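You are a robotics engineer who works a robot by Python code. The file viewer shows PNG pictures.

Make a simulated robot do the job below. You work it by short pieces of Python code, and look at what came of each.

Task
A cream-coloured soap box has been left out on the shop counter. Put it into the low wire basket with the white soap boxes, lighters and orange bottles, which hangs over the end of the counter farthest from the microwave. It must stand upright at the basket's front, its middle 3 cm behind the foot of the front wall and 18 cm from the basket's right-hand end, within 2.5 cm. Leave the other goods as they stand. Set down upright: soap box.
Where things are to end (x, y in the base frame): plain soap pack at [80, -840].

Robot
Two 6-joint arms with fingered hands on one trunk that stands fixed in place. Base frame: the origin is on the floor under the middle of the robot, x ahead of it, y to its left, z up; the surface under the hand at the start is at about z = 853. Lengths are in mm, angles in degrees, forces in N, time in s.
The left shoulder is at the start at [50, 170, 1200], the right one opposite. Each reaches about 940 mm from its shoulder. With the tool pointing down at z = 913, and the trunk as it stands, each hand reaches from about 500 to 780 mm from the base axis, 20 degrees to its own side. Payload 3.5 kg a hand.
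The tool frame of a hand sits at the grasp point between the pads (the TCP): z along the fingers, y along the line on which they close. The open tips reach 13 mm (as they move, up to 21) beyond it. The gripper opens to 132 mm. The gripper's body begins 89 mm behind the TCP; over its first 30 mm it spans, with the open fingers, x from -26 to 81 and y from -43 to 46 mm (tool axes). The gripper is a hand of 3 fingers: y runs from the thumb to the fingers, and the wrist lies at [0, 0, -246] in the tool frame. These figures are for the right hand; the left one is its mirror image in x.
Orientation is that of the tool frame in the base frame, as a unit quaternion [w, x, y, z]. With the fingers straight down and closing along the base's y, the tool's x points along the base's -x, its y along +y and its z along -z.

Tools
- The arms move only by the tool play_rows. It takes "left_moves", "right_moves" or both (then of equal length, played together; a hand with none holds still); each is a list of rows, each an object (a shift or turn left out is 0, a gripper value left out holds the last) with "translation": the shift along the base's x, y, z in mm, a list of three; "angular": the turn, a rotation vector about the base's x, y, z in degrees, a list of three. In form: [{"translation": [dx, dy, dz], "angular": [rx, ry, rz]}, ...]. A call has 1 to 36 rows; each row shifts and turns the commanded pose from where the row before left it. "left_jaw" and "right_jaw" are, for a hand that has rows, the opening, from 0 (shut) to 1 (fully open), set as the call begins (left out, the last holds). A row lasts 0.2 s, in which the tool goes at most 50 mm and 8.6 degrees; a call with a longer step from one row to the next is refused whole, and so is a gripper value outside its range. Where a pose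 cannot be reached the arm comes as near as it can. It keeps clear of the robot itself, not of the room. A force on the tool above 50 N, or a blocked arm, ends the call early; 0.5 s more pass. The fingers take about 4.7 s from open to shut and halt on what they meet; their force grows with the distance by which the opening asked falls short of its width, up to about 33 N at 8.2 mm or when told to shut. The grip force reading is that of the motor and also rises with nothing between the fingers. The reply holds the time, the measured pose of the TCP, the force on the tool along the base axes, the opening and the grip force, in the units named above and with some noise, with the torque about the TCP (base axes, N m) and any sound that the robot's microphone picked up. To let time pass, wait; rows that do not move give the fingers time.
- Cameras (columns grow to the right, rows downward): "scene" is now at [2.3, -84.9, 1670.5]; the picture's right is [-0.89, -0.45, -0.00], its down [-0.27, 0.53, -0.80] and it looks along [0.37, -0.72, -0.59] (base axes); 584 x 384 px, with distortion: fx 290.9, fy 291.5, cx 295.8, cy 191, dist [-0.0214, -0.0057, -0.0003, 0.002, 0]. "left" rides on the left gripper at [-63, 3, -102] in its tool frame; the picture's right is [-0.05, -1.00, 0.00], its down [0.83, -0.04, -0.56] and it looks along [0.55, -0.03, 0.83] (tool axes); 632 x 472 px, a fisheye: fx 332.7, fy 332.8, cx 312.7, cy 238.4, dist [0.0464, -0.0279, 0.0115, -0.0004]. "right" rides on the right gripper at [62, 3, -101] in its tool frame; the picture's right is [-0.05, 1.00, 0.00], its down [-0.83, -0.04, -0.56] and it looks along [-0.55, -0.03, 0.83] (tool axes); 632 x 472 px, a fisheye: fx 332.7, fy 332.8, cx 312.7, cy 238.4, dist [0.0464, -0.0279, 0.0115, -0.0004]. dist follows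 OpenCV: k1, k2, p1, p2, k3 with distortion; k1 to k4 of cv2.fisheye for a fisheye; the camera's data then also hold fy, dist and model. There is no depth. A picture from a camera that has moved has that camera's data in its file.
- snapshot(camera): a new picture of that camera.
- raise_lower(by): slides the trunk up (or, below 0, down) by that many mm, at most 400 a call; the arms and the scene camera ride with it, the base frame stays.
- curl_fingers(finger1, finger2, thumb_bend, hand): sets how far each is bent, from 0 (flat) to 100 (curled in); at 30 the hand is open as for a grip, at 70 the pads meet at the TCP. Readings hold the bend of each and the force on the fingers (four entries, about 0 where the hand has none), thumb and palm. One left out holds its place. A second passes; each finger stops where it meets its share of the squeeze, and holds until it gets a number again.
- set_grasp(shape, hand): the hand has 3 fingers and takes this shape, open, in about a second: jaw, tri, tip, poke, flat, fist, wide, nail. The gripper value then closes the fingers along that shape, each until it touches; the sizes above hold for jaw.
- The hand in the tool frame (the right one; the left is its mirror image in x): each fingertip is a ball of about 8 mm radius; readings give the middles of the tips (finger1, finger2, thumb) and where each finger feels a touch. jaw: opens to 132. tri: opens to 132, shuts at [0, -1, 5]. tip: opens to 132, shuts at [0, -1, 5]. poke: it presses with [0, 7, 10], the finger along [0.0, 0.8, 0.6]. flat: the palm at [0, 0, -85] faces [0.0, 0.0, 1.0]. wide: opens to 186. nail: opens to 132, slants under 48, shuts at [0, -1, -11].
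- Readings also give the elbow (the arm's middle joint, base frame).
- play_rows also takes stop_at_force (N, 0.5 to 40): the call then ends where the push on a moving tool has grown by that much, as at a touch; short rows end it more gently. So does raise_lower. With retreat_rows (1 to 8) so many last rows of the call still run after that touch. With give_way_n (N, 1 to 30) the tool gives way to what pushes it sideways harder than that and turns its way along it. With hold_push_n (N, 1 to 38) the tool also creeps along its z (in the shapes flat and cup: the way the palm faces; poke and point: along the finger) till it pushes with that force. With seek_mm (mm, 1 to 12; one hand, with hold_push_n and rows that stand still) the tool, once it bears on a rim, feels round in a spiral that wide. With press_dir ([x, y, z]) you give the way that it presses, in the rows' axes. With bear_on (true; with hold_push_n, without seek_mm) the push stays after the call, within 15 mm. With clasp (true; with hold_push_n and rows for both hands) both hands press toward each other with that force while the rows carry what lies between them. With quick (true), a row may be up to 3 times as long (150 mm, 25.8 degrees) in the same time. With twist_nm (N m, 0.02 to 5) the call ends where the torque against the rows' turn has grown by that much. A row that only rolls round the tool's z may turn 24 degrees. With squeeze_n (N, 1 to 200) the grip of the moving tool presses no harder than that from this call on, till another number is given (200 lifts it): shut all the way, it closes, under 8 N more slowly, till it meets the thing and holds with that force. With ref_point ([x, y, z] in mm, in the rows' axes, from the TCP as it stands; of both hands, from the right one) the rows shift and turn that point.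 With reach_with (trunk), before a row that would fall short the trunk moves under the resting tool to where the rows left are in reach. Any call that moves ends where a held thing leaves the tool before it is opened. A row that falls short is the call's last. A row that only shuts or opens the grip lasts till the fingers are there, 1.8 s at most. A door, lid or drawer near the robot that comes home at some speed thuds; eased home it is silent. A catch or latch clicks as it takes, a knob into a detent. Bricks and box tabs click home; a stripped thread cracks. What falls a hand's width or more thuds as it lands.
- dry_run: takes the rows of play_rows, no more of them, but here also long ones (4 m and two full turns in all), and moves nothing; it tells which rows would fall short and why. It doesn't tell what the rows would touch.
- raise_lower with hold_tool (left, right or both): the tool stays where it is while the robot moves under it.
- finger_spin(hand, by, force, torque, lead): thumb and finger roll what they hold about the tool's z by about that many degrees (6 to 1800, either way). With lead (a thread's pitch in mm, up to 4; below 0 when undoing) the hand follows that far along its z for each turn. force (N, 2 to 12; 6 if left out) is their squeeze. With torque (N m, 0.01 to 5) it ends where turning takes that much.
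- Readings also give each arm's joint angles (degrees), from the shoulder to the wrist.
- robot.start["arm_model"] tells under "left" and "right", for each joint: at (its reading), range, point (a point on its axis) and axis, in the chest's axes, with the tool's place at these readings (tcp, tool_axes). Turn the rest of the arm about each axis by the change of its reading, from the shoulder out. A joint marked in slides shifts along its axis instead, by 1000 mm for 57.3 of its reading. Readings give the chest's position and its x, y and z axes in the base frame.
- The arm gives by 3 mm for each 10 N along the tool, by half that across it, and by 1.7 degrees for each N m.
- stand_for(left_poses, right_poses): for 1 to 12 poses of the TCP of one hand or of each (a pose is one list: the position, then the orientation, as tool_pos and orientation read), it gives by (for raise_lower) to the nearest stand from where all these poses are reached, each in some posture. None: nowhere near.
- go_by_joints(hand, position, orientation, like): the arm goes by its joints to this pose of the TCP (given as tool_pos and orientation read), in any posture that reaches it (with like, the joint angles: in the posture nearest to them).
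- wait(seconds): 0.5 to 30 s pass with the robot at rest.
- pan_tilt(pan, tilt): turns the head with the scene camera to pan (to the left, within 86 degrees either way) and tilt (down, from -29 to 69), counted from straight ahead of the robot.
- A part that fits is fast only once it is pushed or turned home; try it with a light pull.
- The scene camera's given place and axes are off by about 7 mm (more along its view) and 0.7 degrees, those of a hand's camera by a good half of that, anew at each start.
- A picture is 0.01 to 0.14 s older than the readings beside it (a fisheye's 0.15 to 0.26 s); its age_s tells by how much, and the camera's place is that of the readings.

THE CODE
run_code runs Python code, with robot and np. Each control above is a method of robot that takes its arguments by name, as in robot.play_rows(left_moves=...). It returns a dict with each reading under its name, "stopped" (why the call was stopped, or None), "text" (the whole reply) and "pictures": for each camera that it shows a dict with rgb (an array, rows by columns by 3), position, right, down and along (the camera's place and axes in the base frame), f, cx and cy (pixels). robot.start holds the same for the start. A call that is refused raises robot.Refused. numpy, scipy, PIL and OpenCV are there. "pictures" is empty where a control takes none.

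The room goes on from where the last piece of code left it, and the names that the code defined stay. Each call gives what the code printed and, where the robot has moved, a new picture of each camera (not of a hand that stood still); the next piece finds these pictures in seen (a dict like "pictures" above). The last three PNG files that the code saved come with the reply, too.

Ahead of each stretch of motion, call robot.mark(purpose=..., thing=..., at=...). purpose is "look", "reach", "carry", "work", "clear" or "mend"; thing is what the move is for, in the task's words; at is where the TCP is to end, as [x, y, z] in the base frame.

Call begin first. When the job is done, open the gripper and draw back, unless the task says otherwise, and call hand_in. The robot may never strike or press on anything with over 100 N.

Request:
begin()

```text
The code runs in /workdir/runs/start0.
clock: 0.0
left_tool_pos: [531.8, -24.4, 1137.9]
left_orientation: [0.0, -0.001, 1.0, 0.0]
left_wrist_force: [0.0, -0.7, -0.8]
left_ft_torque: [-0.02, 0.0, -0.01]
left_opening: 132.1
left_grip_force: 0.2
left_shape: jaw
left_bend: [30.0, 30.0, 30.0]
left_finger forces: [0.0, 0.0, 0.1, 0.1, 0.0, 0.0]
left_fingertips: [[-11.9, 74.0, 5.4], [11.4, 74.0, 4.1], [0.3, -74.9, 3.7]]
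left_joint angles: [-21.8, 109.7, 0.0, 7.5, 0.0, -109.7, 111.8]
left_elbow: [443.7, 14.0, 1349.2]
right_tool_pos: [219.7, -682.5, 1136.7]
right_orientation: [0.0, 0.0, 1.0, 0.0]
right_wrist_force: [-0.2, 0.4, 0.4]
right_ft_torque: [-0.01, -0.01, -0.03]
right_opening: 131.8
right_grip_force: 0.1
right_shape: jaw
right_bend: [30.0, 30.0, 30.0]
right_finger forces: [0.0, 0.0, 0.0, 0.0, 0.1, 0.1]
right_fingertips: [[12.3, 73.6, 4.6], [-11.6, 73.4, 5.0], [-0.4, -74.6, 4.6]]
right_joint angles: [71.6, 108.9, 0.0, 8.6, 0.0, -108.9, -161.6]
right_elbow: [191.2, -593.5, 1352.5]
trunk travel left (down, up): [-685.0, 25.0]
chest position: [-1.2, -1.3, 1198.7]
chest axes: [[1.0, 0.0, 0.0002], [0.0, 1.0, 0.0008], [-0.0002, -0.0008, 1.0]]
head pan, tilt: [-63.0, 36.5]
at 0 s; pictures: scene, right, left
```

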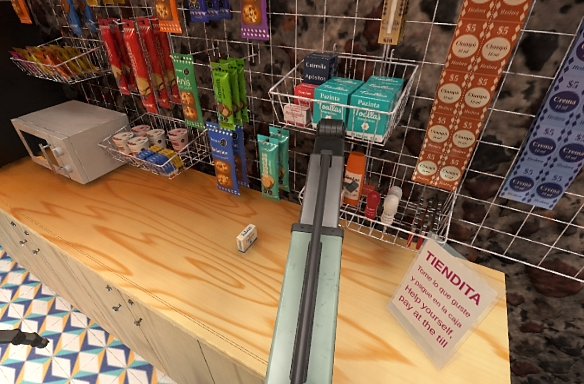

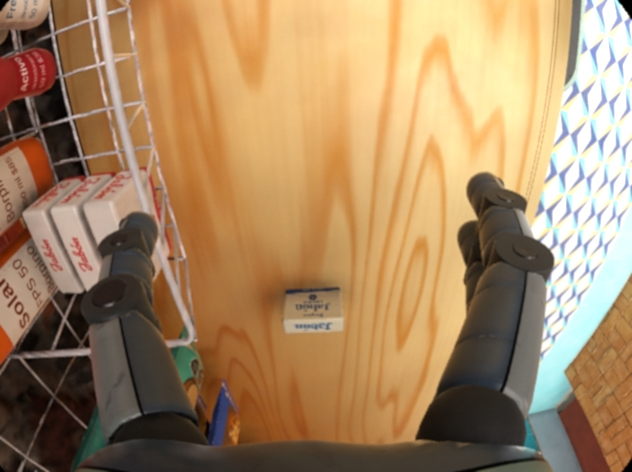

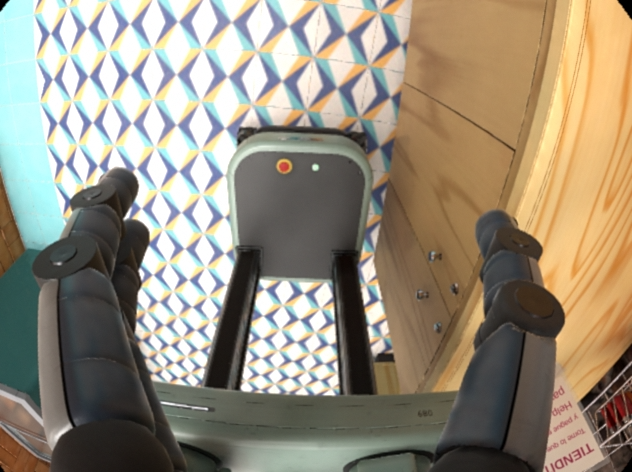

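```python
from PIL import Image
import cv2, json
S=robot.start
print({k:v for k,v in S.items() if k not in('pictures','text')})
for c,p in S['pictures'].items():
    print(c,{k:v for k,v in p.items() if k!='rgb'})
def up(p,name,box=None,s=3):
    im=Image.fromarray(p['rgb'])
    if box: im=im.crop(box)
    im=im.resize((im.width*s,im.height*s),Image.BICUBIC); im.save(name)
up(S['pictures']['scene'],'a.png',None,3)
up(S['pictures']['right'],'b.png',None,2)
up(S['pictures']['scene'],'c.png',(290,130,490,280),7)
```

```text
{'stopped': None, 'clock': 0.0, 'left_tool_pos': [531.8, -24.4, 1137.9], 'left_orientation': [0.0, -0.001, 1.0, 0.0], 'left_wrist_force': [0.0, -0.7, -0.8], 'left_ft_torque': [-0.02, 0.0, -0.01], 'left_opening': 132.1, 'left_grip_force': 0.2, 'left_shape': 'jaw', 'left_bend': [30.0, 30.0, 30.0], 'left_finger forces': [0.0, 0.0, 0.1, 0.1, 0.0, 0.0], 'left_fingertips': [[-11.9, 74.0, 5.4], [11.4, 74.0, 4.1], [0.3, -74.9, 3.7]], 'left_joint angles': [-21.8, 109.7, 0.0, 7.5, 0.0, -109.7, 111.8], 'left_elbow': [443.7, 14.0, 1349.2], 'right_tool_pos': [219.7, -682.5, 1136.7], 'right_orientation': [0.0, 0.0, 1.0, 0.0], 'right_wrist_force': [-0.2, 0.4, 0.4], 'right_ft_torque': [-0.01, -0.01, -0.03], 'right_opening': 131.8, 'right_grip_force': 0.1, 'right_shape': 'jaw', 'right_bend': [30.0, 30.0, 30.0], 'right_finger forces': [0.0, 0.0, 0.0, 0.0, 0.1, 0.1], 'right_fingertips': [[12.3, 73.6, 4.6], [-11.6, 73.4, 5.0], [-0.4, -74.6, 4.6]], 'right_joint angles': [71.6, 108.9, 0.0, 8.6, 0.0, -108.9, -161.6], 'right_elbow': [191.2, -593.5, 1352.5], 'trunk travel left (down, up)': [-685.0, 25.0], 'chest position': [-1.2, -1.3, 1198.7], 'chest axes': [[1.0, 0.0, 0.0002], [0.0, 1.0, 0.0008], [-0.0002, -0.0008, 1.0]], 'head pan, tilt': [-63.0, 36.5], 'arm_model': {'left':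 {'at': [-21.76, 109.68, 0.01, 7.48, 0.0, -109.69, 111.76], 'range': [[-107.0, 107.0], [38.0, 138.0], [0.0, 0.0], [0.0, 16.0], [-164.0, 164.0], [-115.0, 115.0], [-172.0, 172.0]], 'point': [[50.2, 170.9, -129.4], [50.3, 171.0, 0.6], [312.6, 66.3, 101.6], [444.2, 13.9, 152.3], [444.2, 13.9, 152.3], [531.7, -21.0, 186.0], [531.7, -21.1, 121.0]], 'axis': [[0.0002, 0.0008, 1.0], [-0.3707, -0.9288, 0.0008], [0.0, 0.0, 0.0], [0.8746, -0.3487, 0.3369], [-0.8746, 0.3487, -0.3369], [-0.3707, -0.9288, 0.0008], [0.0002, 0.0008, 1.0]], 'slides': [False, False, False, True, False, False, False], 'tcp': [531.6, -21.2, -60.3], 'tool_axes': [[-1.0, 0.0, 0.0002], [0.0, 1.0, -0.0008], [-0.0002, -0.0008, -1.0]]}, 'right': {'at': [71.62, 108.87, 0.0, 8.6, 0.0, -108.87, -161.61], 'range': [[-107.0, 107.0], [38.0, 138.0], [0.0, 0.0], [0.0, 16.0], [-164.0, 164.0], [-115.0, 115.0], [-172.0, 172.0]], 'point': [[50.2, -169.1, -129.2], [50.3, -169.0, 0.8], [139.8, -438.3, 98.1], [190.6, -591.0, 153.2], [190.6, -591.0, 153.2], [220.4, -680.8, 185.6], [220.4, -680.8, 120.6]], 'axis': [[-0.0002, -0.0008, -1.0], [-0.949, -0.3154, 0.0005], [0.0, 0.0, 0.0], [0.2985, -0.8977, 0.3241], [0.2985, -0.8977, 0.3241], [-0.949, -0.3153, 0.0005], [-0.0003, -0.0008, -1.0]], 'slides': [False, False, False, True, False, False, False], 'tcp': [220.4, -681.0, -60.8], 'tool_axes': [[-1.0, 0.0001, 0.0003], [0.0001, 1.0, -0.0008], [-0.0003, -0.0008, -1.0]]}}}
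scene {'position': array([   2.3,  -84.9, 1670.5]), 'right': array([-8.908e-01, -4.544e-01, -6.000e-04]), 'down': array([-0.2699,  0.5303, -0.8037]), 'along': array([ 0.3655, -0.7158, -0.595 ]), 'f': 290.9, 'cx': 295.8, 'cy': 191.0, 'fy': 291.5, 'dist': array([-0.0214, -0.0057, -0.0003,  0.002 ,  0.    ]), 'model': 'radial', 'age_s': 0.109}
right {'position': array([ 157.5, -681. , 1239.6]), 'right': array([ 5.130e-02,  9.986e-01, -1.000e-04]), 'down': array([ 0.8307, -0.0426,  0.555 ]), 'along': array([ 0.5543, -0.0285, -0.8319]), 'f': 332.7, 'cx': 312.7, 'cy': 238.4, 'fy': 332.8, 'dist': array([ 0.0464, -0.0279,  0.0115, -0.0004]), 'model': 'fisheye', 'age_s': 0.237}
left {'position': array([ 593.9,  -20.2, 1239.8]), 'right': array([ 5.240e-02, -9.987e-01,  2.000e-04]), 'down': array([-0.8309, -0.0436,  0.5547]), 'along': array([-0.5539, -0.0292, -0.8321]), 'f': 332.7, 'cx': 312.7, 'cy': 238.4, 'fy': 332.8, 'dist': array([ 0.0464, -0.0279,  0.0115, -0.0004]), 'model': 'fisheye', 'age_s': 0.194}
at 0 s; pictures: a.png, b.png, c.png
```

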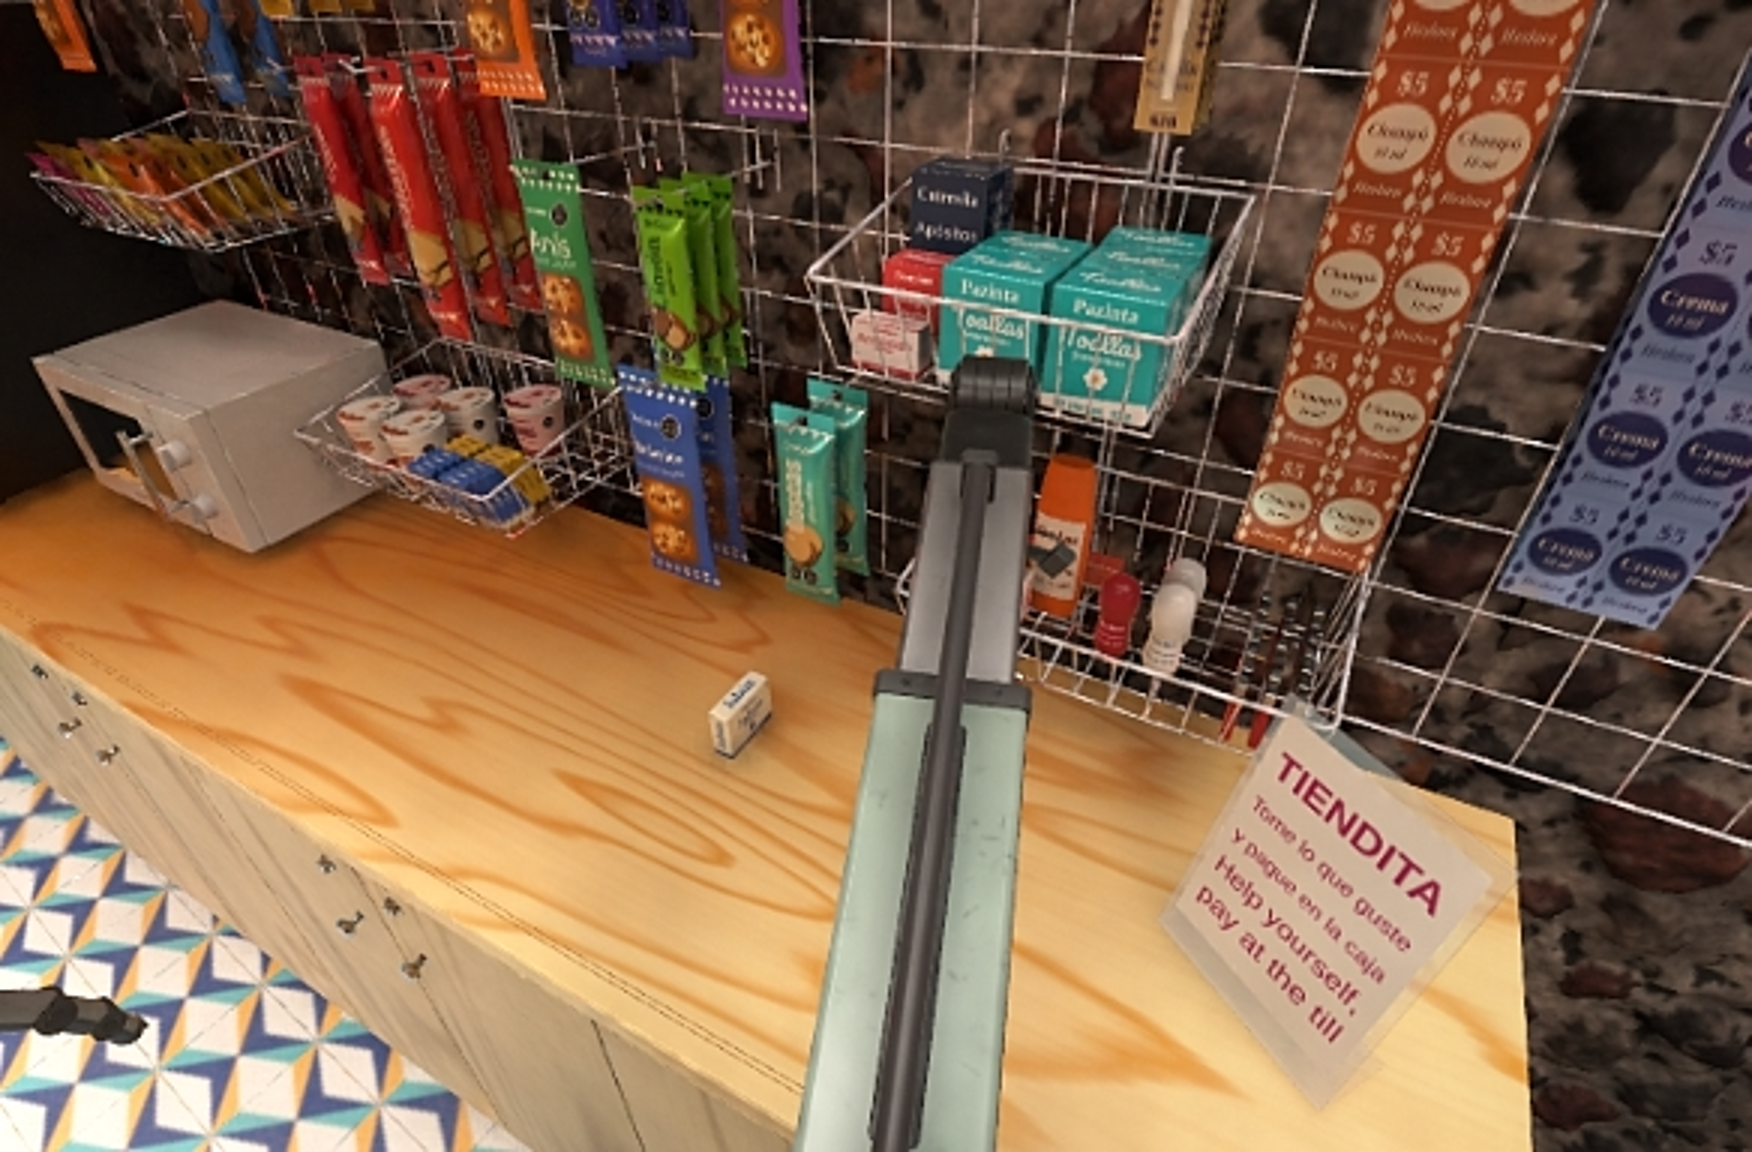

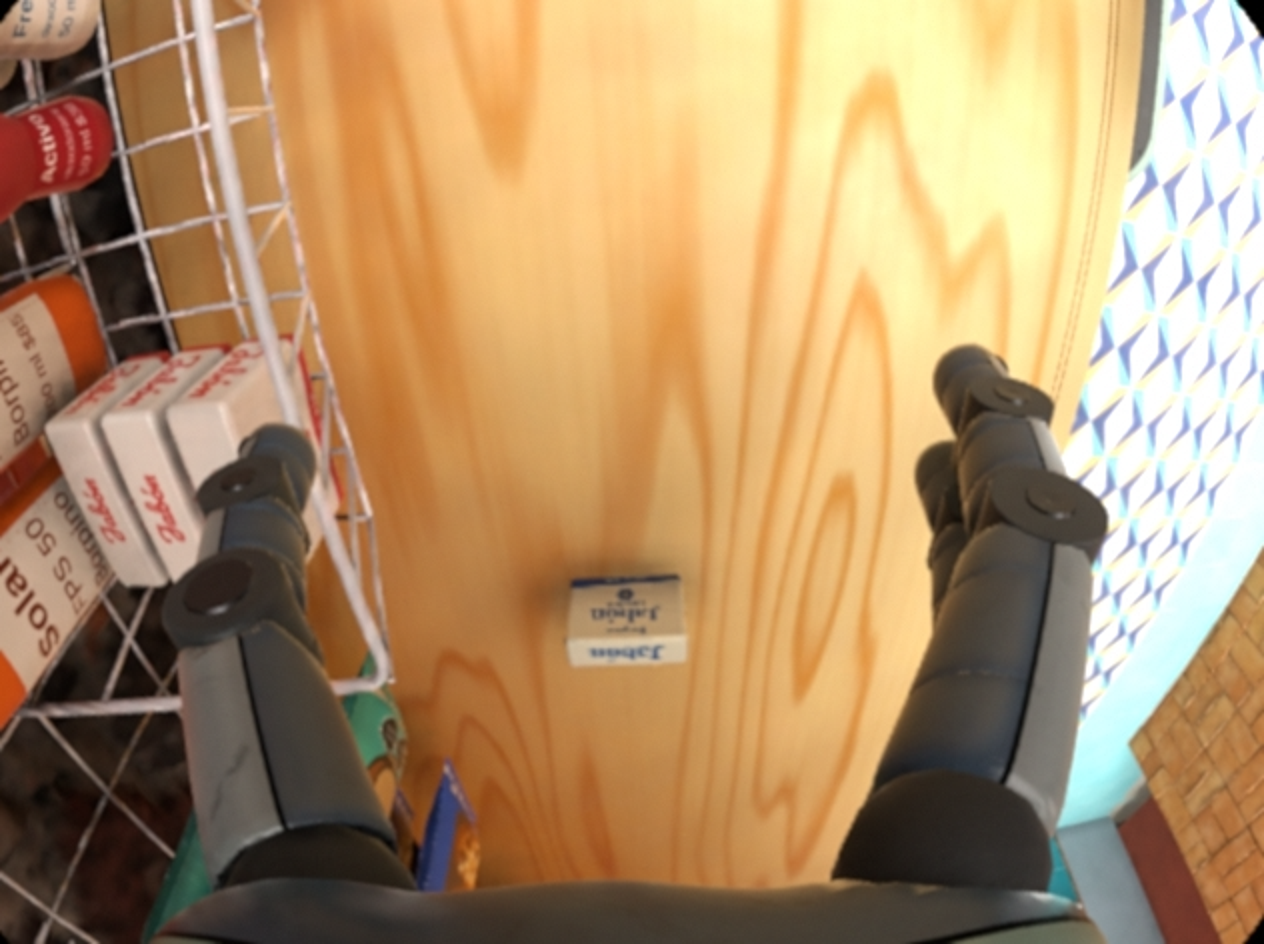

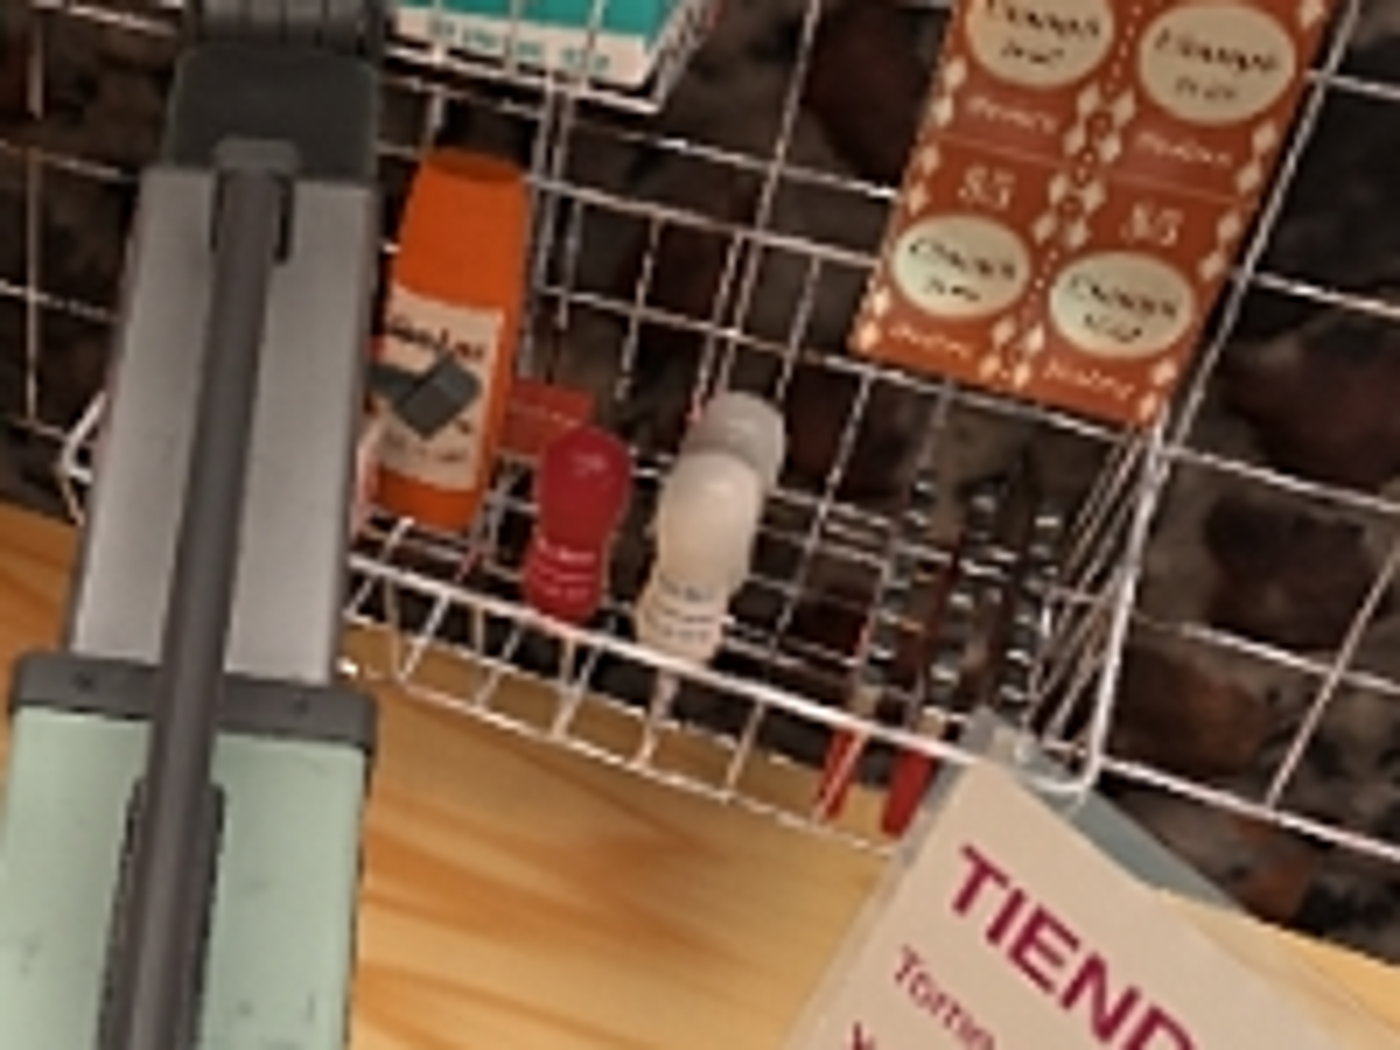

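```python
from scipy.spatial.transform import Rotation as Rot
def K(p): return np.array([[p['f'],0,p['cx']],[0,p['fy'],p['cy']],[0,0,1.]])
def Rm(p): return np.array([p['right'],p['down'],p['along']]).T
def ray(p,uv):
    uv=np.array(uv,float).reshape(1,1,2)
    d=np.array(p['dist'],float)
    if p['model']=='fisheye': n=cv2.fisheye.undistortPoints(uv,K(p),d)
    else: n=cv2.undistortPoints(uv,K(p),d)
    v=Rm(p)@np.array([n[0,0,0],n[0,0,1],1.]); return np.array(p['position'],float),v/np.linalg.norm(v)
def onp(p,uv,val,ax=2):
    o,v=ray(p,uv); return o+v*(val-o[ax])/v[ax]
def proj(p,X):
    X=np.array(X,float).reshape(-1,3); c=(X-np.array(p['position']))@Rm(p)
    d=np.array(p['dist'],float)
    if p['model']=='fisheye':
        r=np.hypot(c[:,0],c[:,1]); th=np.arctan2(r,c[:,2]); td=th*(1+d[0]*th**2+d[1]*th**4+d[2]*th**6+d[3]*th**8)
        return np.c_[p['cx']+p['f']*td*c[:,0]/r,p['cy']+p['fy']*td*c[:,1]/r]
    return cv2.projectPoints(c,np.zeros(3),np.zeros(3),K(p),d)[0].reshape(-1,2)
def tri(*obs):
    A=np.zeros((3,3));b=np.zeros(3);L=[]
    for p,uv in obs:
        o,v=ray(p,uv);M=np.eye(3)-np.outer(v,v);A+=M;b+=M@o;L.append((M,o))
    X=np.linalg.solve(A,b);return X.round(1),[round(float(np.linalg.norm(M@(X-o))),1) for M,o in L]
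from PIL import ImageDraw
def zoom(p,name,box,s=8,step=10,pts=None):
    im=Image.fromarray(p['rgb']).crop(box); im=im.resize((im.width*s,im.height*s),Image.BICUBIC)
    d=ImageDraw.Draw(im)
    for u in range((box[0]//step+1)*step,box[2],step):
        x=(u-box[0]+.5)*s; d.line([(x,0),(x,8)],fill='cyan'); d.text((x+2,8),str(u),fill='cyan')
    for v in range((box[1]//step+1)*step,box[3],step):
        y=(v-box[1]+.5)*s; d.line([(0,y),(8,y)],fill='cyan'); d.text((10,y-4),str(v),fill='cyan')
    if pts is not None:
        for u,v in proj(p,pts):
            x=(u-box[0]+.5)*s;y=(v-box[1]+.5)*s; d.ellipse([x-3,y-3,x+3,y+3],outline='lime')
    im.save(name)
sc0=S['pictures']['scene'];r0=S['pictures']['right']
zoom(sc0,'a.png',(225,215,270,262),20,5)
zoom(r0,'b.png',(270,275,355,345),12,5)
zoom(r0,'c.png',(0,0,240,400),4,20)
```

```text
at 0 s; pictures: a.png, b.png, c.png
```

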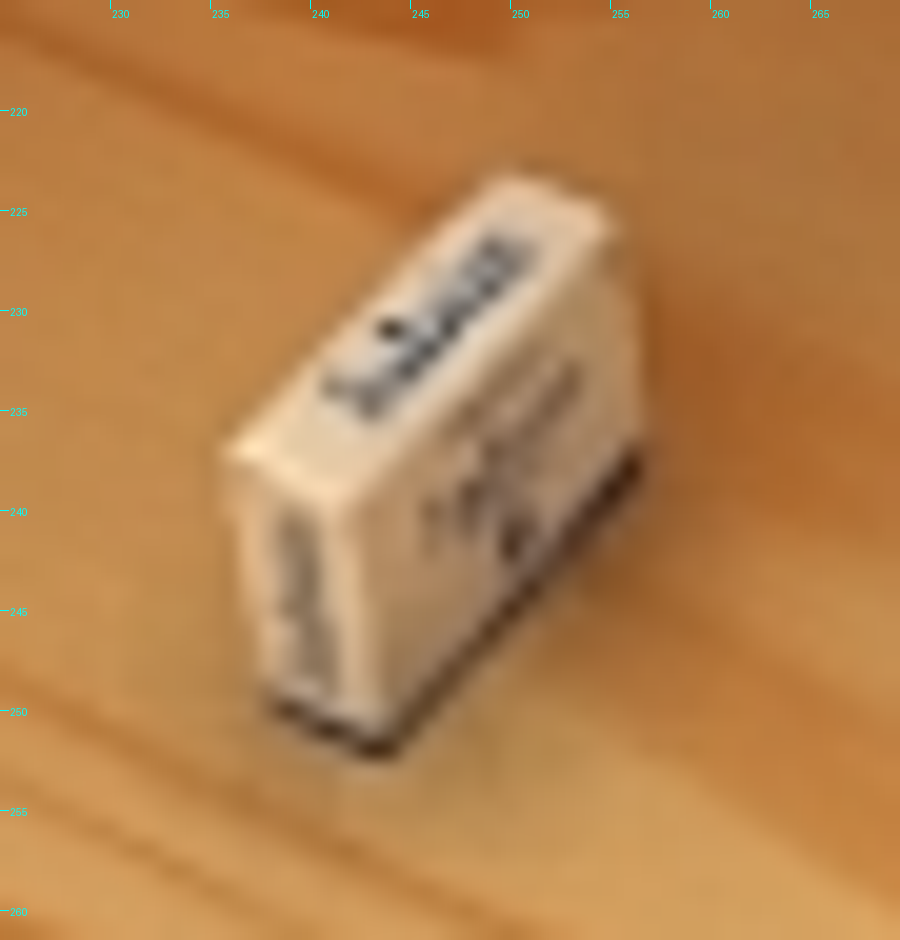

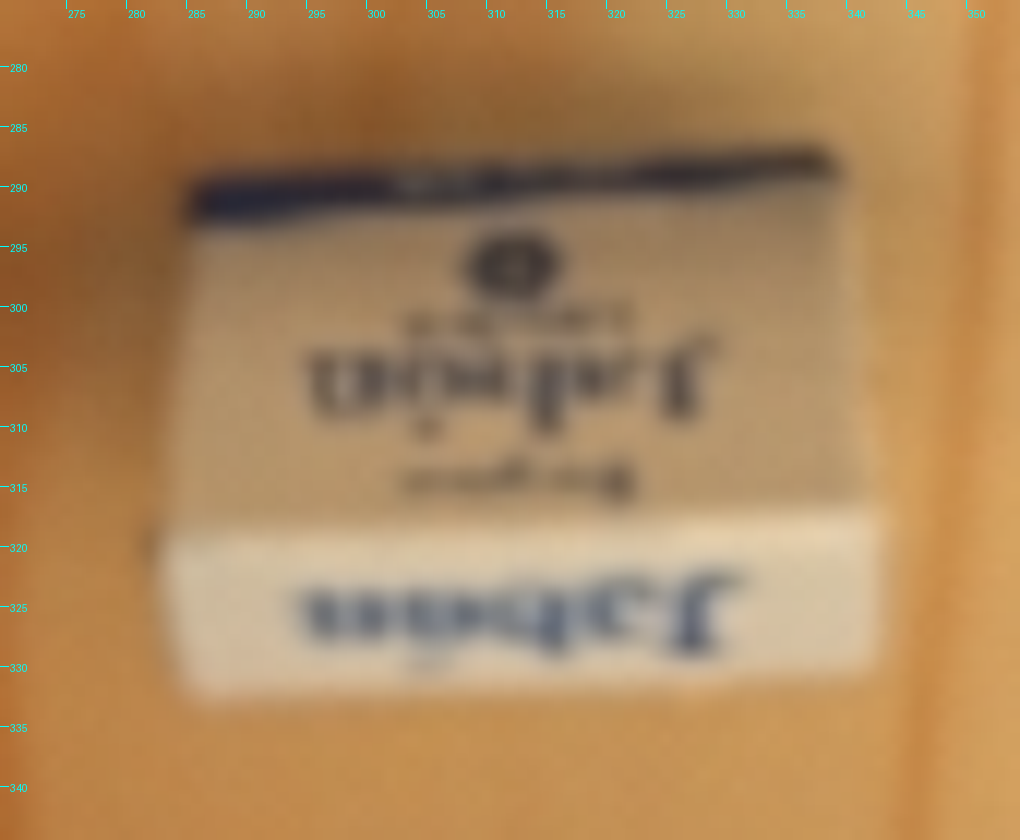

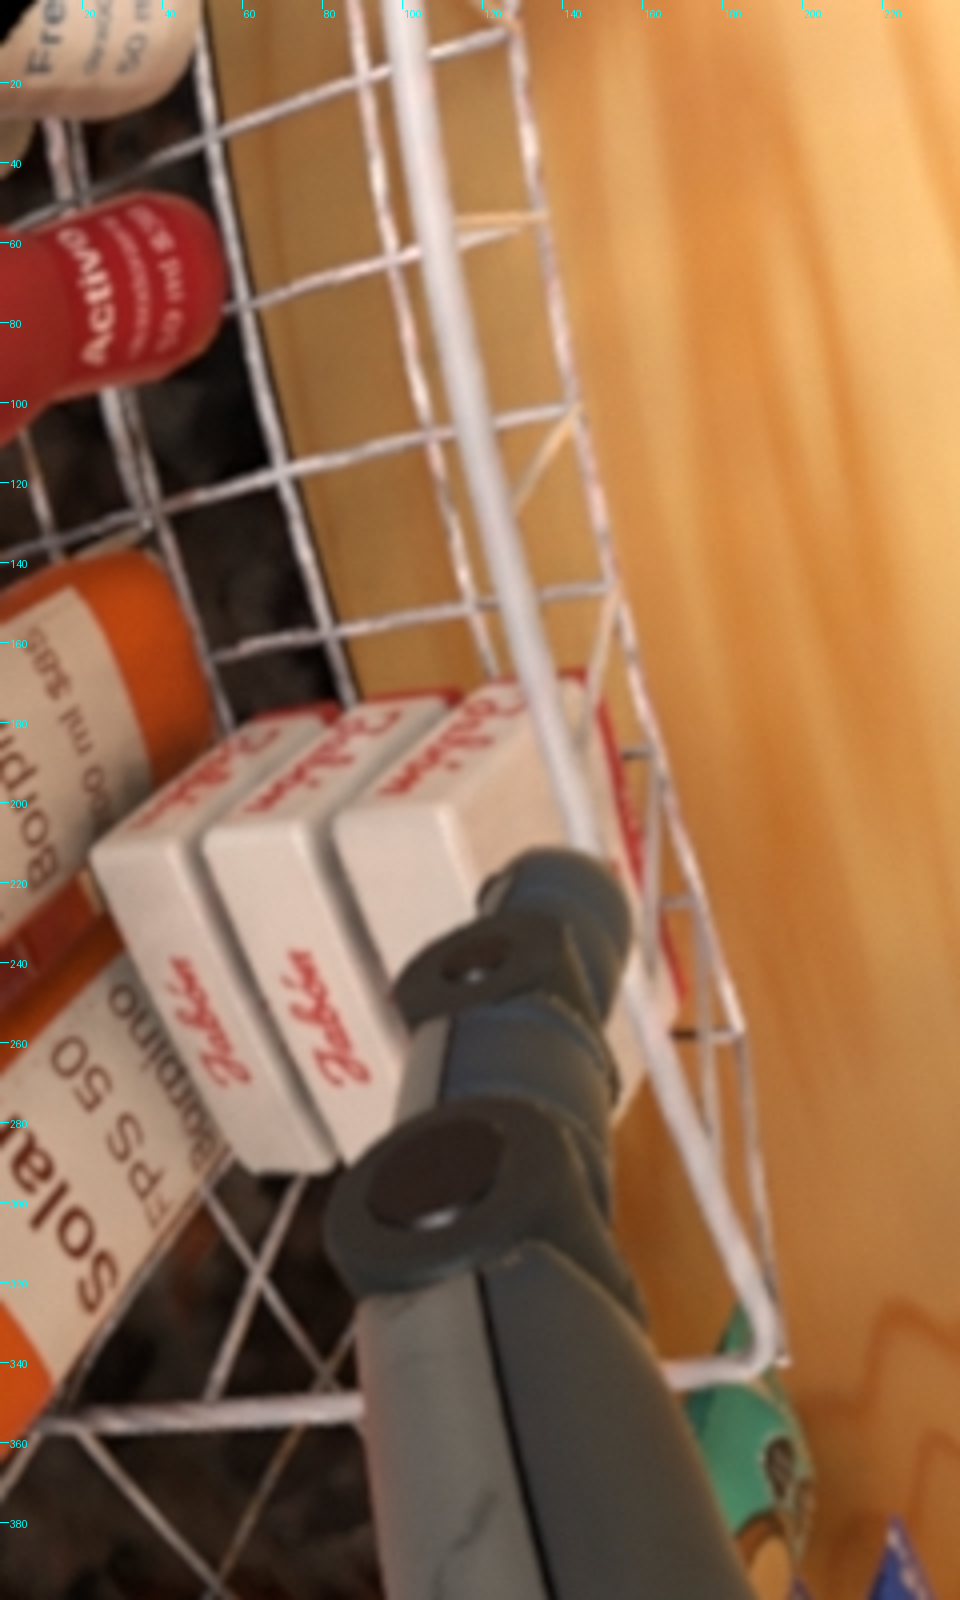

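```python
pairs={'bot near-x +y':((243.7,252.7),(339.2,286.7)),'bot -x -y':((257,238),(285,289.3)),
'top -x +y':((241.3,239.8),(342.8,317)),'top -x -y':((255.3,225.5),(282.8,319.3)),
'top +x +y':((235.5,237),(342.5,330.5)),'top +x -y':((250,223),(285,333))}
for k,(a,b) in pairs.items():
    print(k,tri((sc0,a),(r0,b)), onp(r0,b,853 if 'bot' in k else 908).round(1), onp(sc0,a,853 if 'bot' in k else 908).round(1))
print('rim corner',tri((sc0,(299,195.5)),(r0,(191,338))))
print('red bottom',tri((sc0,(370,216)),(r0,(40,70))))
for z in (950,980,1000,1020,1050,1080):
    print(z,'foot',[onp(r0,u,z).round(0) for u in [(128,8),(135,53),(143,101),(153,146),(184,257)]],[onp(sc0,u,z).round(0) for u in [(347,227),(382,240),(417,251.5)]])
    print(z,'rim',[onp(r0,u,z).round(0) for u in [(100,0),(117,100),(143,200),(191,338)]],[onp(sc0,u,z).round(0) for u in [(299,195.5),(341,210),(400,229),(445,243)]])
```

```text
bot near-x +y (array([ 516.6, -655.6,  837.2]), [4.1, 4.1]) [ 507.7 -657.6  853. ] [ 502.4 -642.   853. ]
bot -x -y (array([ 513.8, -742.4,  839.7]), [5.5, 5.5]) [ 508.8 -742.6  853. ] [ 499.7 -727.2  853. ]
top -x +y (array([ 516.4, -654.7,  905.7]), [2.8, 2.8]) [ 517.9 -655.7  908. ] [ 511.8 -650.6  908. ]
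top -x -y (array([ 513.2, -741.3,  907.2]), [4.4, 4.4]) [ 518.3 -743.4  908. ] [ 508.  -736.3  908. ]
top +x +y (array([ 542.1, -654.9,  908.9]), [3.5, 3.5]) [ 548.2 -655.9  908. ] [ 538.8 -652.4  908. ]
top +x -y (array([ 535.9, -739.6,  913.2]), [5.3, 5.3]) [ 549.6 -743.5  908. ] [ 533.9 -738.6  908. ]
rim corner (array([ 347. , -782.5, 1080.5]), [3.9, 3.9])
red bottom (array([ 132.4, -985.7,  912.5]), [2.7, 2.7])
950 foot [array([ 104., -837.,  950.]), array([ 147., -837.,  950.]), array([ 192., -838.,  950.]), array([ 237., -838.,  950.]), array([ 368., -839.,  950.])] [array([ 184., -843.,  950.]), array([  57., -836.,  950.]), array([ -57., -836.,  950.])]
950 rim [array([  88., -865.,  950.]), array([ 186., -866.,  950.]), array([ 293., -867.,  950.]), array([ 512., -873.,  950.])] [array([ 419., -930.,  950.]), array([ 235., -921.,  950.]), array([  13., -918.,  950.]), array([-136., -918.,  950.])]
980 foot [array([ 110., -821.,  980.]), array([ 148., -821.,  980.]), array([ 188., -822.,  980.]), array([ 228., -822.,  980.]), array([ 347., -822.,  980.])] [array([ 177., -811.,  980.]), array([  55., -804.,  980.]), array([ -55., -805.,  980.])]
980 rim [array([  96., -846.,  980.]), array([ 183., -847.,  980.]), array([ 279., -847.,  980.]), array([ 475., -853.,  980.])] [array([ 402., -895.,  980.]), array([ 226., -887.,  980.]), array([  13., -883.,  980.]), array([-130., -883.,  980.])]
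1000 foot [array([ 113., -810., 1000.]), array([ 148., -810., 1000.]), array([ 186., -811., 1000.]), array([ 223., -811., 1000.]), array([ 332., -811., 1000.])] [array([ 172., -790., 1000.]), array([  54., -784., 1000.]), array([ -53., -784., 1000.])]
1000 rim [array([ 100., -834., 1000.]), array([ 181., -834., 1000.]), array([ 270., -834., 1000.]), array([ 451., -840., 1000.])] [array([ 390., -872., 1000.]), array([ 219., -863., 1000.]), array([  13., -860., 1000.]), array([-126., -860., 1000.])]
1020 foot [array([ 117., -800., 1020.]), array([ 149., -799., 1020.]), array([ 184., -800., 1020.]), array([ 217., -800., 1020.]), array([ 317., -801., 1020.])] [array([ 167., -769., 1020.]), array([  52., -763., 1020.]), array([ -51., -763., 1020.])]
1020 rim [array([ 105., -821., 1020.]), array([ 179., -821., 1020.]), array([ 260., -822., 1020.]), array([ 426., -826., 1020.])] [array([ 379., -848., 1020.]), array([ 213., -840., 1020.]), array([  12., -837., 1020.]), array([-122., -837., 1020.])]
1050 foot [array([ 123., -783., 1050.]), array([ 150., -783., 1050.]), array([ 180., -784., 1050.]), array([ 209., -784., 1050.]), array([ 296., -784., 1050.])] [array([ 159., -737., 1050.]), array([  50., -732., 1050.]), array([ -49., -732., 1050.])]
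1050 rim [array([ 112., -802., 1050.]), array([ 176., -802., 1050.]), array([ 246., -802., 1050.]), array([ 390., -807., 1050.])] [array([ 361., -813., 1050.]), array([ 203., -805., 1050.]), array([  12., -802., 1050.]), array([-116., -802., 1050.])]
1080 foot [array([ 128., -767., 1080.]), array([ 151., -767., 1080.]), array([ 176., -768., 1080.]), array([ 201., -768., 1080.]), array([ 274., -768., 1080.])] [array([ 151., -706., 1080.]), array([  47., -700., 1080.]), array([ -46., -700., 1080.])]
1080 rim [array([ 119., -783., 1080.]), array([ 173., -783., 1080.]), array([ 232., -783., 1080.]), array([ 353., -787., 1080.])] [array([ 344., -778., 1080.]), array([ 193., -771., 1080.]), array([  11., -768., 1080.]), array([-111., -767., 1080.])]
at 0 s; pictures: none, as the robot has not moved
```

```python
from scipy.optimize import least_squares
def boxpts(cx,cy,yaw,L,T,H,z0):
    c,s=np.cos(np.radians(yaw)),np.sin(np.radians(yaw))
    loc=np.array([[-T/2,L/2,0],[-T/2,-L/2,0],[-T/2,L/2,H],[-T/2,-L/2,H],[T/2,L/2,H],[T/2,-L/2,H]])
    return loc@np.array([[c,s,0],[-s,c,0],[0,0,1]])+[cx,cy,z0]
A=np.array([v[0] for v in pairs.values()]);B=np.array([v[1] for v in pairs.values()])
for z0 in (845,853,860):
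    def res(q):
        P=boxpts(*q[:6],z0); return np.r_[(proj(r0,P)-B).ravel(),(proj(sc0,P)+q[6:8]-A).ravel()]
    r=least_squares(res,[525,-700,0,88,27,58,0,0]);print(z0,r.x.round(1),np.abs(r.fun).max().round(2))
print('counter back',onp(sc0,(505,273),853).round(),onp(sc0,(298,204),853).round(),onp(r0,(53,20),853).round(),onp(r0,(85,160),853).round())
print('counter front',onp(sc0,(0,210),853).round(),onp(sc0,(262,382),853).round(),onp(r0,(568,70),853).round(),onp(r0,(540,200),853).round())
for y in (-770,-790,-810,-830): print(y,[onp(sc0,u,y,1).round() for u in [(383,145),(393,112),(270,91),(279,124)]])
for y in (-1000,-1030,-1060): print(y,[onp(sc0,u,y,1).round() for u in [(419,66),(455,190),(412,180),(455,194)]])
print('sign',[onp(sc0,u,853).round() for u in [(386,306),(440,369)]])
for z in (1000,1050,1100): print([onp(sc0,u,z).round() for u in [(430,236),(499,293)]])
zoom(sc0,'a.png',(255,35,465,265),7,10)
```

```text
845 [ 5.301e+02 -6.997e+02  1.000e-01  8.700e+01  2.940e+01  6.610e+01
  8.000e-01  2.200e+00] 1.0
853 [ 5.226e+02 -6.994e+02 -0.000e+00  8.540e+01  2.900e+01  6.470e+01
 -6.000e-01  2.800e+00] 1.06
860 [ 5.16e+02 -6.99e+02 -1.00e-01  8.39e+01  2.86e+01  6.36e+01 -1.90e+00
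  3.40e+00] 1.11
counter back [-354. -972.  853.] [ 452. -986.  853.] [   67. -1005.   853.] [  267. -1006.   853.]
counter front [1625. -336.  853.] [ 214. -310.  853.] [ 169. -349.  853.] [ 363. -350.  853.]
-770 [array([ 106., -770., 1328.]), array([  98., -770., 1415.]), array([ 432., -770., 1416.]), array([ 407., -770., 1324.])]
-790 [array([ 109., -790., 1318.]), array([ 100., -790., 1408.]), array([ 444., -790., 1409.]), array([ 419., -790., 1314.])]
-810 [array([ 112., -810., 1308.]), array([ 103., -810., 1400.]), array([ 457., -810., 1401.]), array([ 430., -810., 1304.])]
-830 [array([ 115., -830., 1298.]), array([ 106., -830., 1393.]), array([ 470., -830., 1394.]), array([ 442., -830., 1294.])]
-1000 [array([   85., -1000.,  1471.]), array([ -114., -1000.,  1110.]), array([   22., -1000.,  1107.]), array([ -118., -1000.,  1095.])]
-1030 [array([   88., -1030.,  1464.]), array([ -118., -1030.,  1091.]), array([   22., -1030.,  1089.]), array([ -122., -1030.,  1076.])]
-1060 [array([   90., -1060.,  1458.]), array([ -122., -1060.,  1073.]), array([   23., -1060.,  1070.]), array([ -126., -1060.,  1057.])]
sign [array([ -14., -664.,  853.]), array([-184., -545.,  853.])]
[array([ -80., -871., 1000.]), array([-271., -731., 1000.])]
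[array([ -74., -812., 1050.]), array([-251., -683., 1050.])]
[array([ -68., -754., 1100.]), array([-231., -635., 1100.])]
at 0 s; pictures: a.png
```

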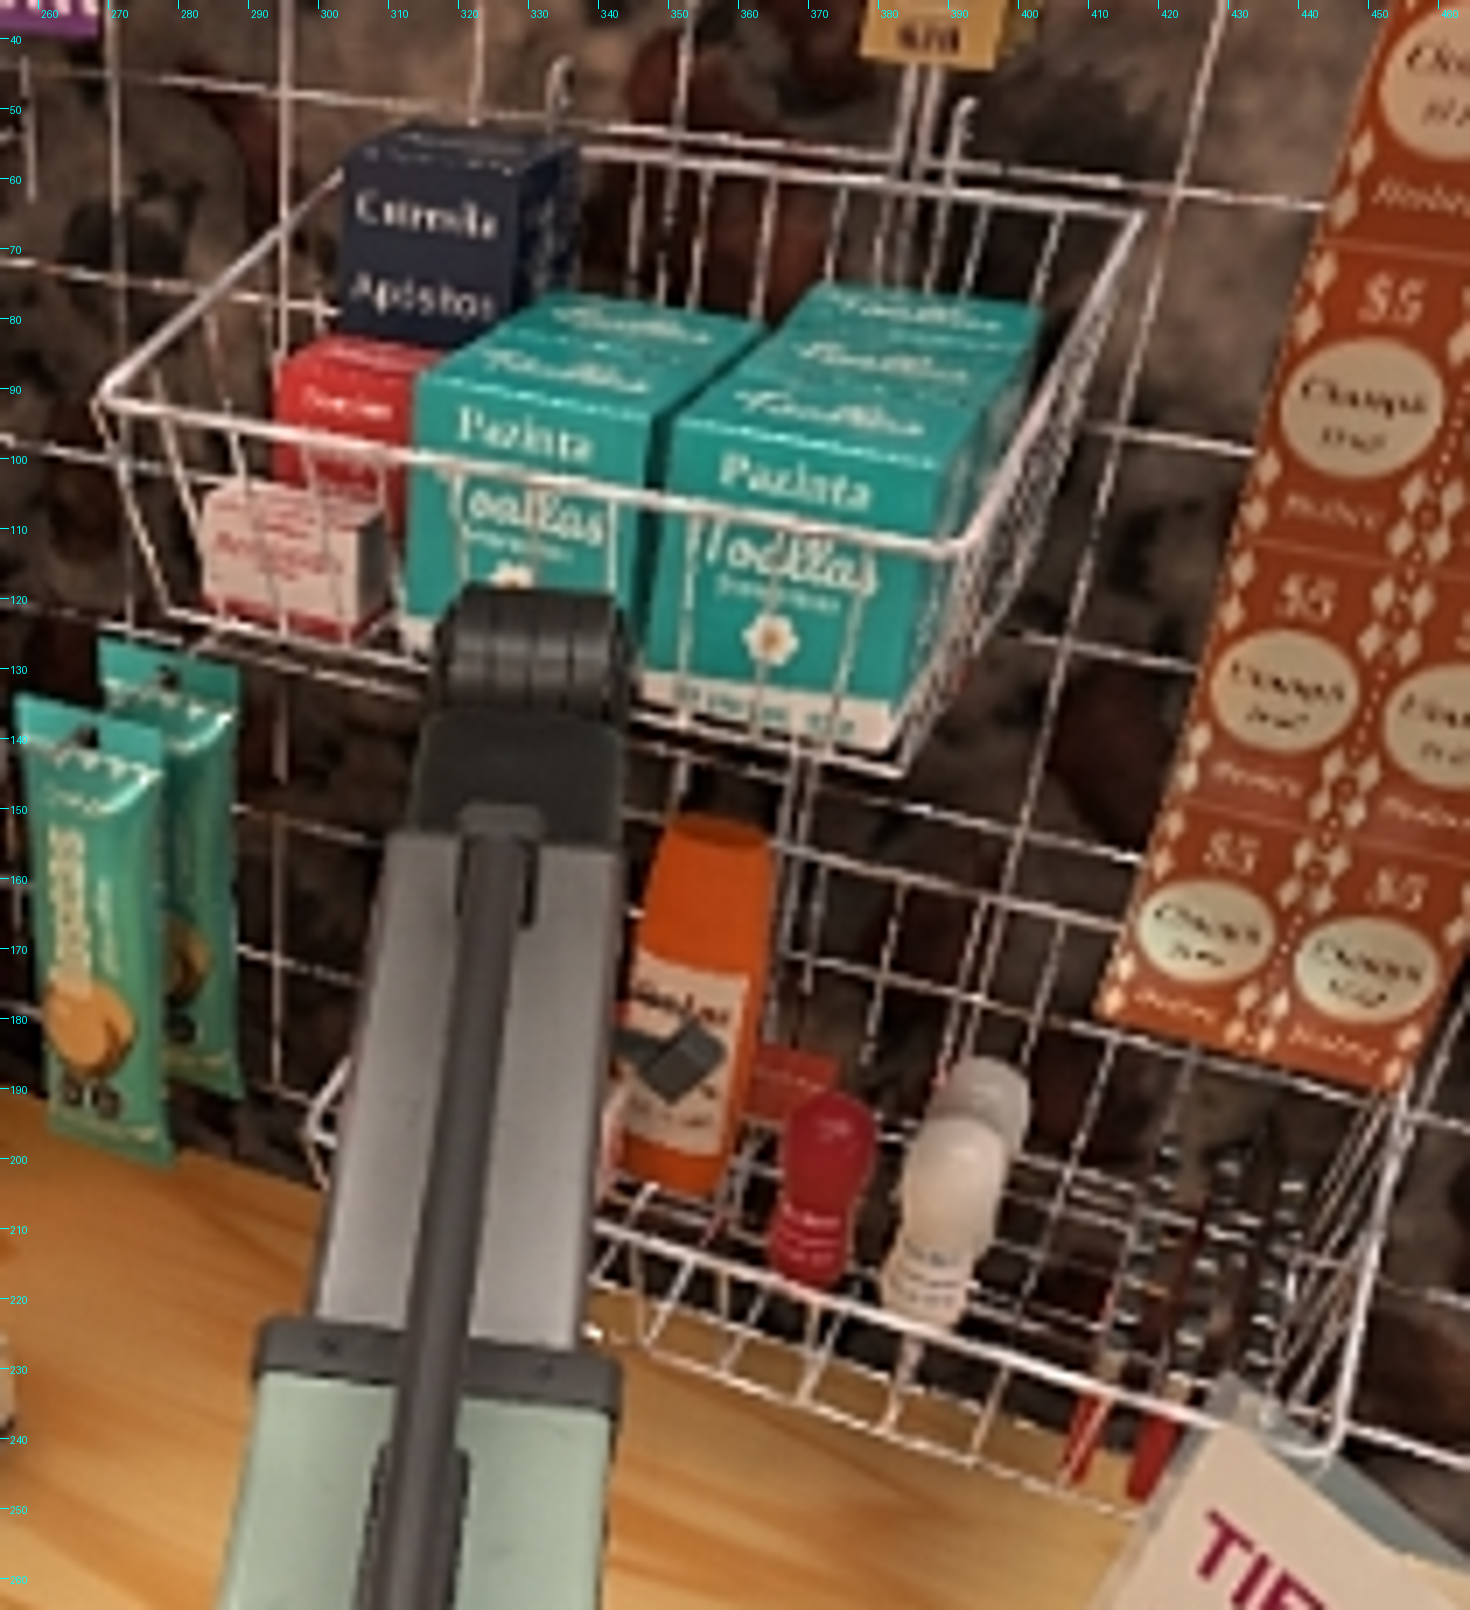

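```python
np.set_printoptions(suppress=True,precision=2)
R0=Rot.from_quat([0,1,0,0])
def ori(tilt,yaw): return Rot.from_euler('z',yaw,degrees=True)*Rot.from_euler('y',-tilt,degrees=True)*R0
def rows_from(poses):
    out=[]
    for (p0,a),(p1,b) in zip(poses[:-1],poses[1:]):
        out.append({'translation':[float(x) for x in np.array(p1)-np.array(p0)],'angular':[float(x) for x in (b*a.inv()).as_rotvec(degrees=True)]})
    return out
print(ori(22,0).as_matrix().T, ori(22,-90).as_matrix().T)
cmd=(np.array(S['right_tool_pos']),ori(0,0))
T=22
plan=[cmd,([300,-682,1100],ori(6,0)),([497,-699,960],ori(T,0)),([521,-699,898],ori(T,0)),([515,-695,960],ori(T,0)),([400,-660,1130],ori(T,-25)),([150,-700,1150],ori(T,-80)),([80,-830,1140],ori(T,-90)),([80,-840,1035],ori(T,-90))]
print(robot.dry_run(right_moves=rows_from(plan))['text'])
```

```text
[[-0.93  0.   -0.37]
 [ 0.    1.    0.  ]
 [ 0.37  0.   -0.93]] [[-0.    0.93 -0.37]
 [ 1.    0.    0.  ]
 [ 0.   -0.37 -0.93]]
every row is in reach
right fingertips at the last pose, as now bent (base frame): [[154.0, -830.0, 1027.0], [154.0, -852.0, 1036.0], [5.0, -841.0, 1032.0]]
at 0 s; pictures: scene
```

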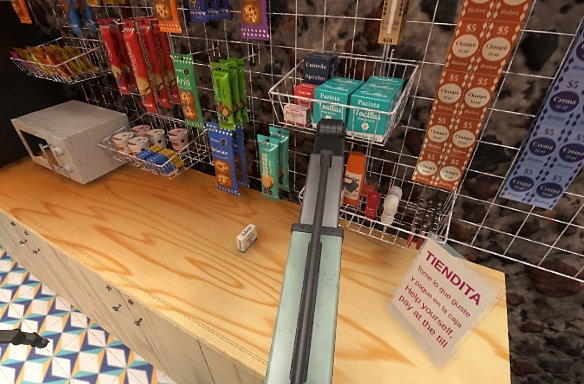

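```python
from scipy.interpolate import PchipInterpolator
state=np.array([219.7,-682.5,1136.7,0.,0.])  # commanded x,y,z,tilt,yaw
def path(wps,n,ease=True):
    W=np.vstack([state]+[np.array(w,float) for w in wps])
    d=np.r_[0,np.cumsum(np.linalg.norm(np.diff(W,axis=0)*[1,1,1,2,2],axis=1))];d/=d[-1]
    t=np.linspace(0,1,n+1)
    if ease: t=0.35*t+0.65*(3*t**2-2*t**3)
    Q=PchipInterpolator(d,W)(t) if len(W)>2 else W[0]+np.outer(t,W[1]-W[0])
    return Q,rows_from([(q[:3],ori(q[3],q[4])) for q in Q])
def show(r):
    print('stopped',r['stopped'],{k:v for k,v in r.items() if k.startswith('right_') or k in('clock','chest position') or 'sound' in k})
def go(wps,n,ease=True,**kw):
    global state
    Q,rows=path(wps,n,ease)
    r=robot.play_rows(right_moves=rows,**kw);state=Q[-1].copy();show(r);return r
robot.mark(purpose='reach',thing='cream-coloured soap box',at=[521,-699,898])
r=go([[290,-682.5,1100,4,0]],4,right_jaw=0.86)
```

```text
stopped None {'clock': 2.2, 'right_tool_pos': [290.2, -682.7, 1102.3], 'right_orientation': [0.035, 0.001, 0.999, 0.001], 'right_wrist_force': [-0.1, 0.0, 0.2], 'right_ft_torque': [-0.01, 0.03, -0.01], 'right_opening': 111.9, 'right_grip_force': 0.0, 'right_shape': 'jaw', 'right_bend': [36.0, 36.0, 37.0], 'right_finger forces': [0.0, 0.1, 0.1, 0.0, 0.0, 0.0], 'right_fingertips': [[11.1, 64.8, 5.3], [-12.1, 64.2, 5.3], [0.9, -66.4, 3.7]], 'right_joint angles': [66.5, 105.0, 0.0, 9.0, 3.8, -103.4, -155.5], 'right_elbow': [234.8, -592.7, 1323.4], 'chest position': [-1.1, -1.3, 1198.7]}
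at 2 s; pictures: scene, right
```

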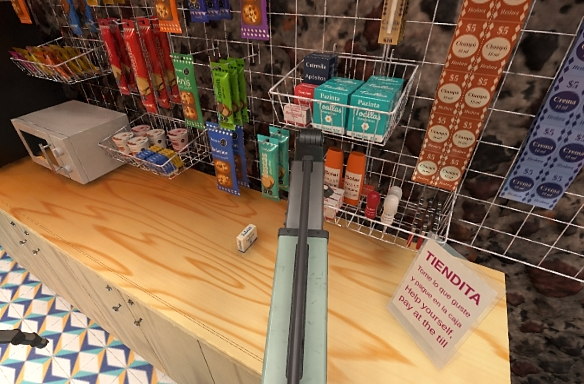

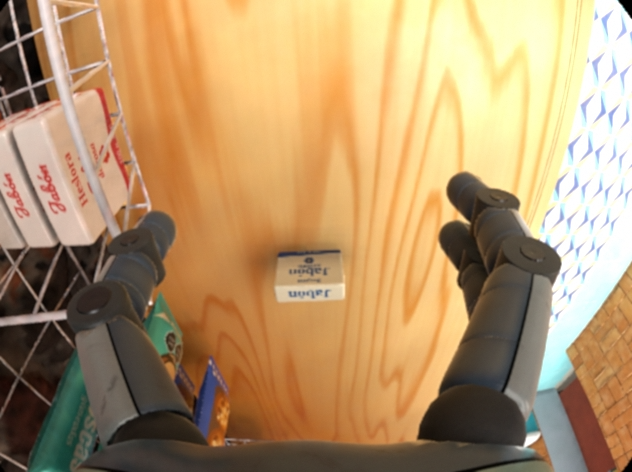

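```python
r1=seen['right'];sc1=seen['scene']
print({k:v for k,v in r1.items() if k!='rgb'})
zoom(r1,'a.png',(0,0,200,340),5,10)
zoom(r1,'b.png',(265,240,360,312),12,5)
```

```text
{'position': array([ 221. , -679.2, 1200.3]), 'right': array([0.05, 1.  , 0.01]), 'down': array([ 0.79, -0.04,  0.61]), 'along': array([ 0.61, -0.03, -0.79]), 'f': 332.7, 'cx': 312.7, 'cy': 238.4, 'fy': 332.8, 'dist': array([ 0.05, -0.03,  0.01, -0.  ]), 'model': 'fisheye', 'age_s': 0.254}
at 2 s; pictures: a.png, b.png
```

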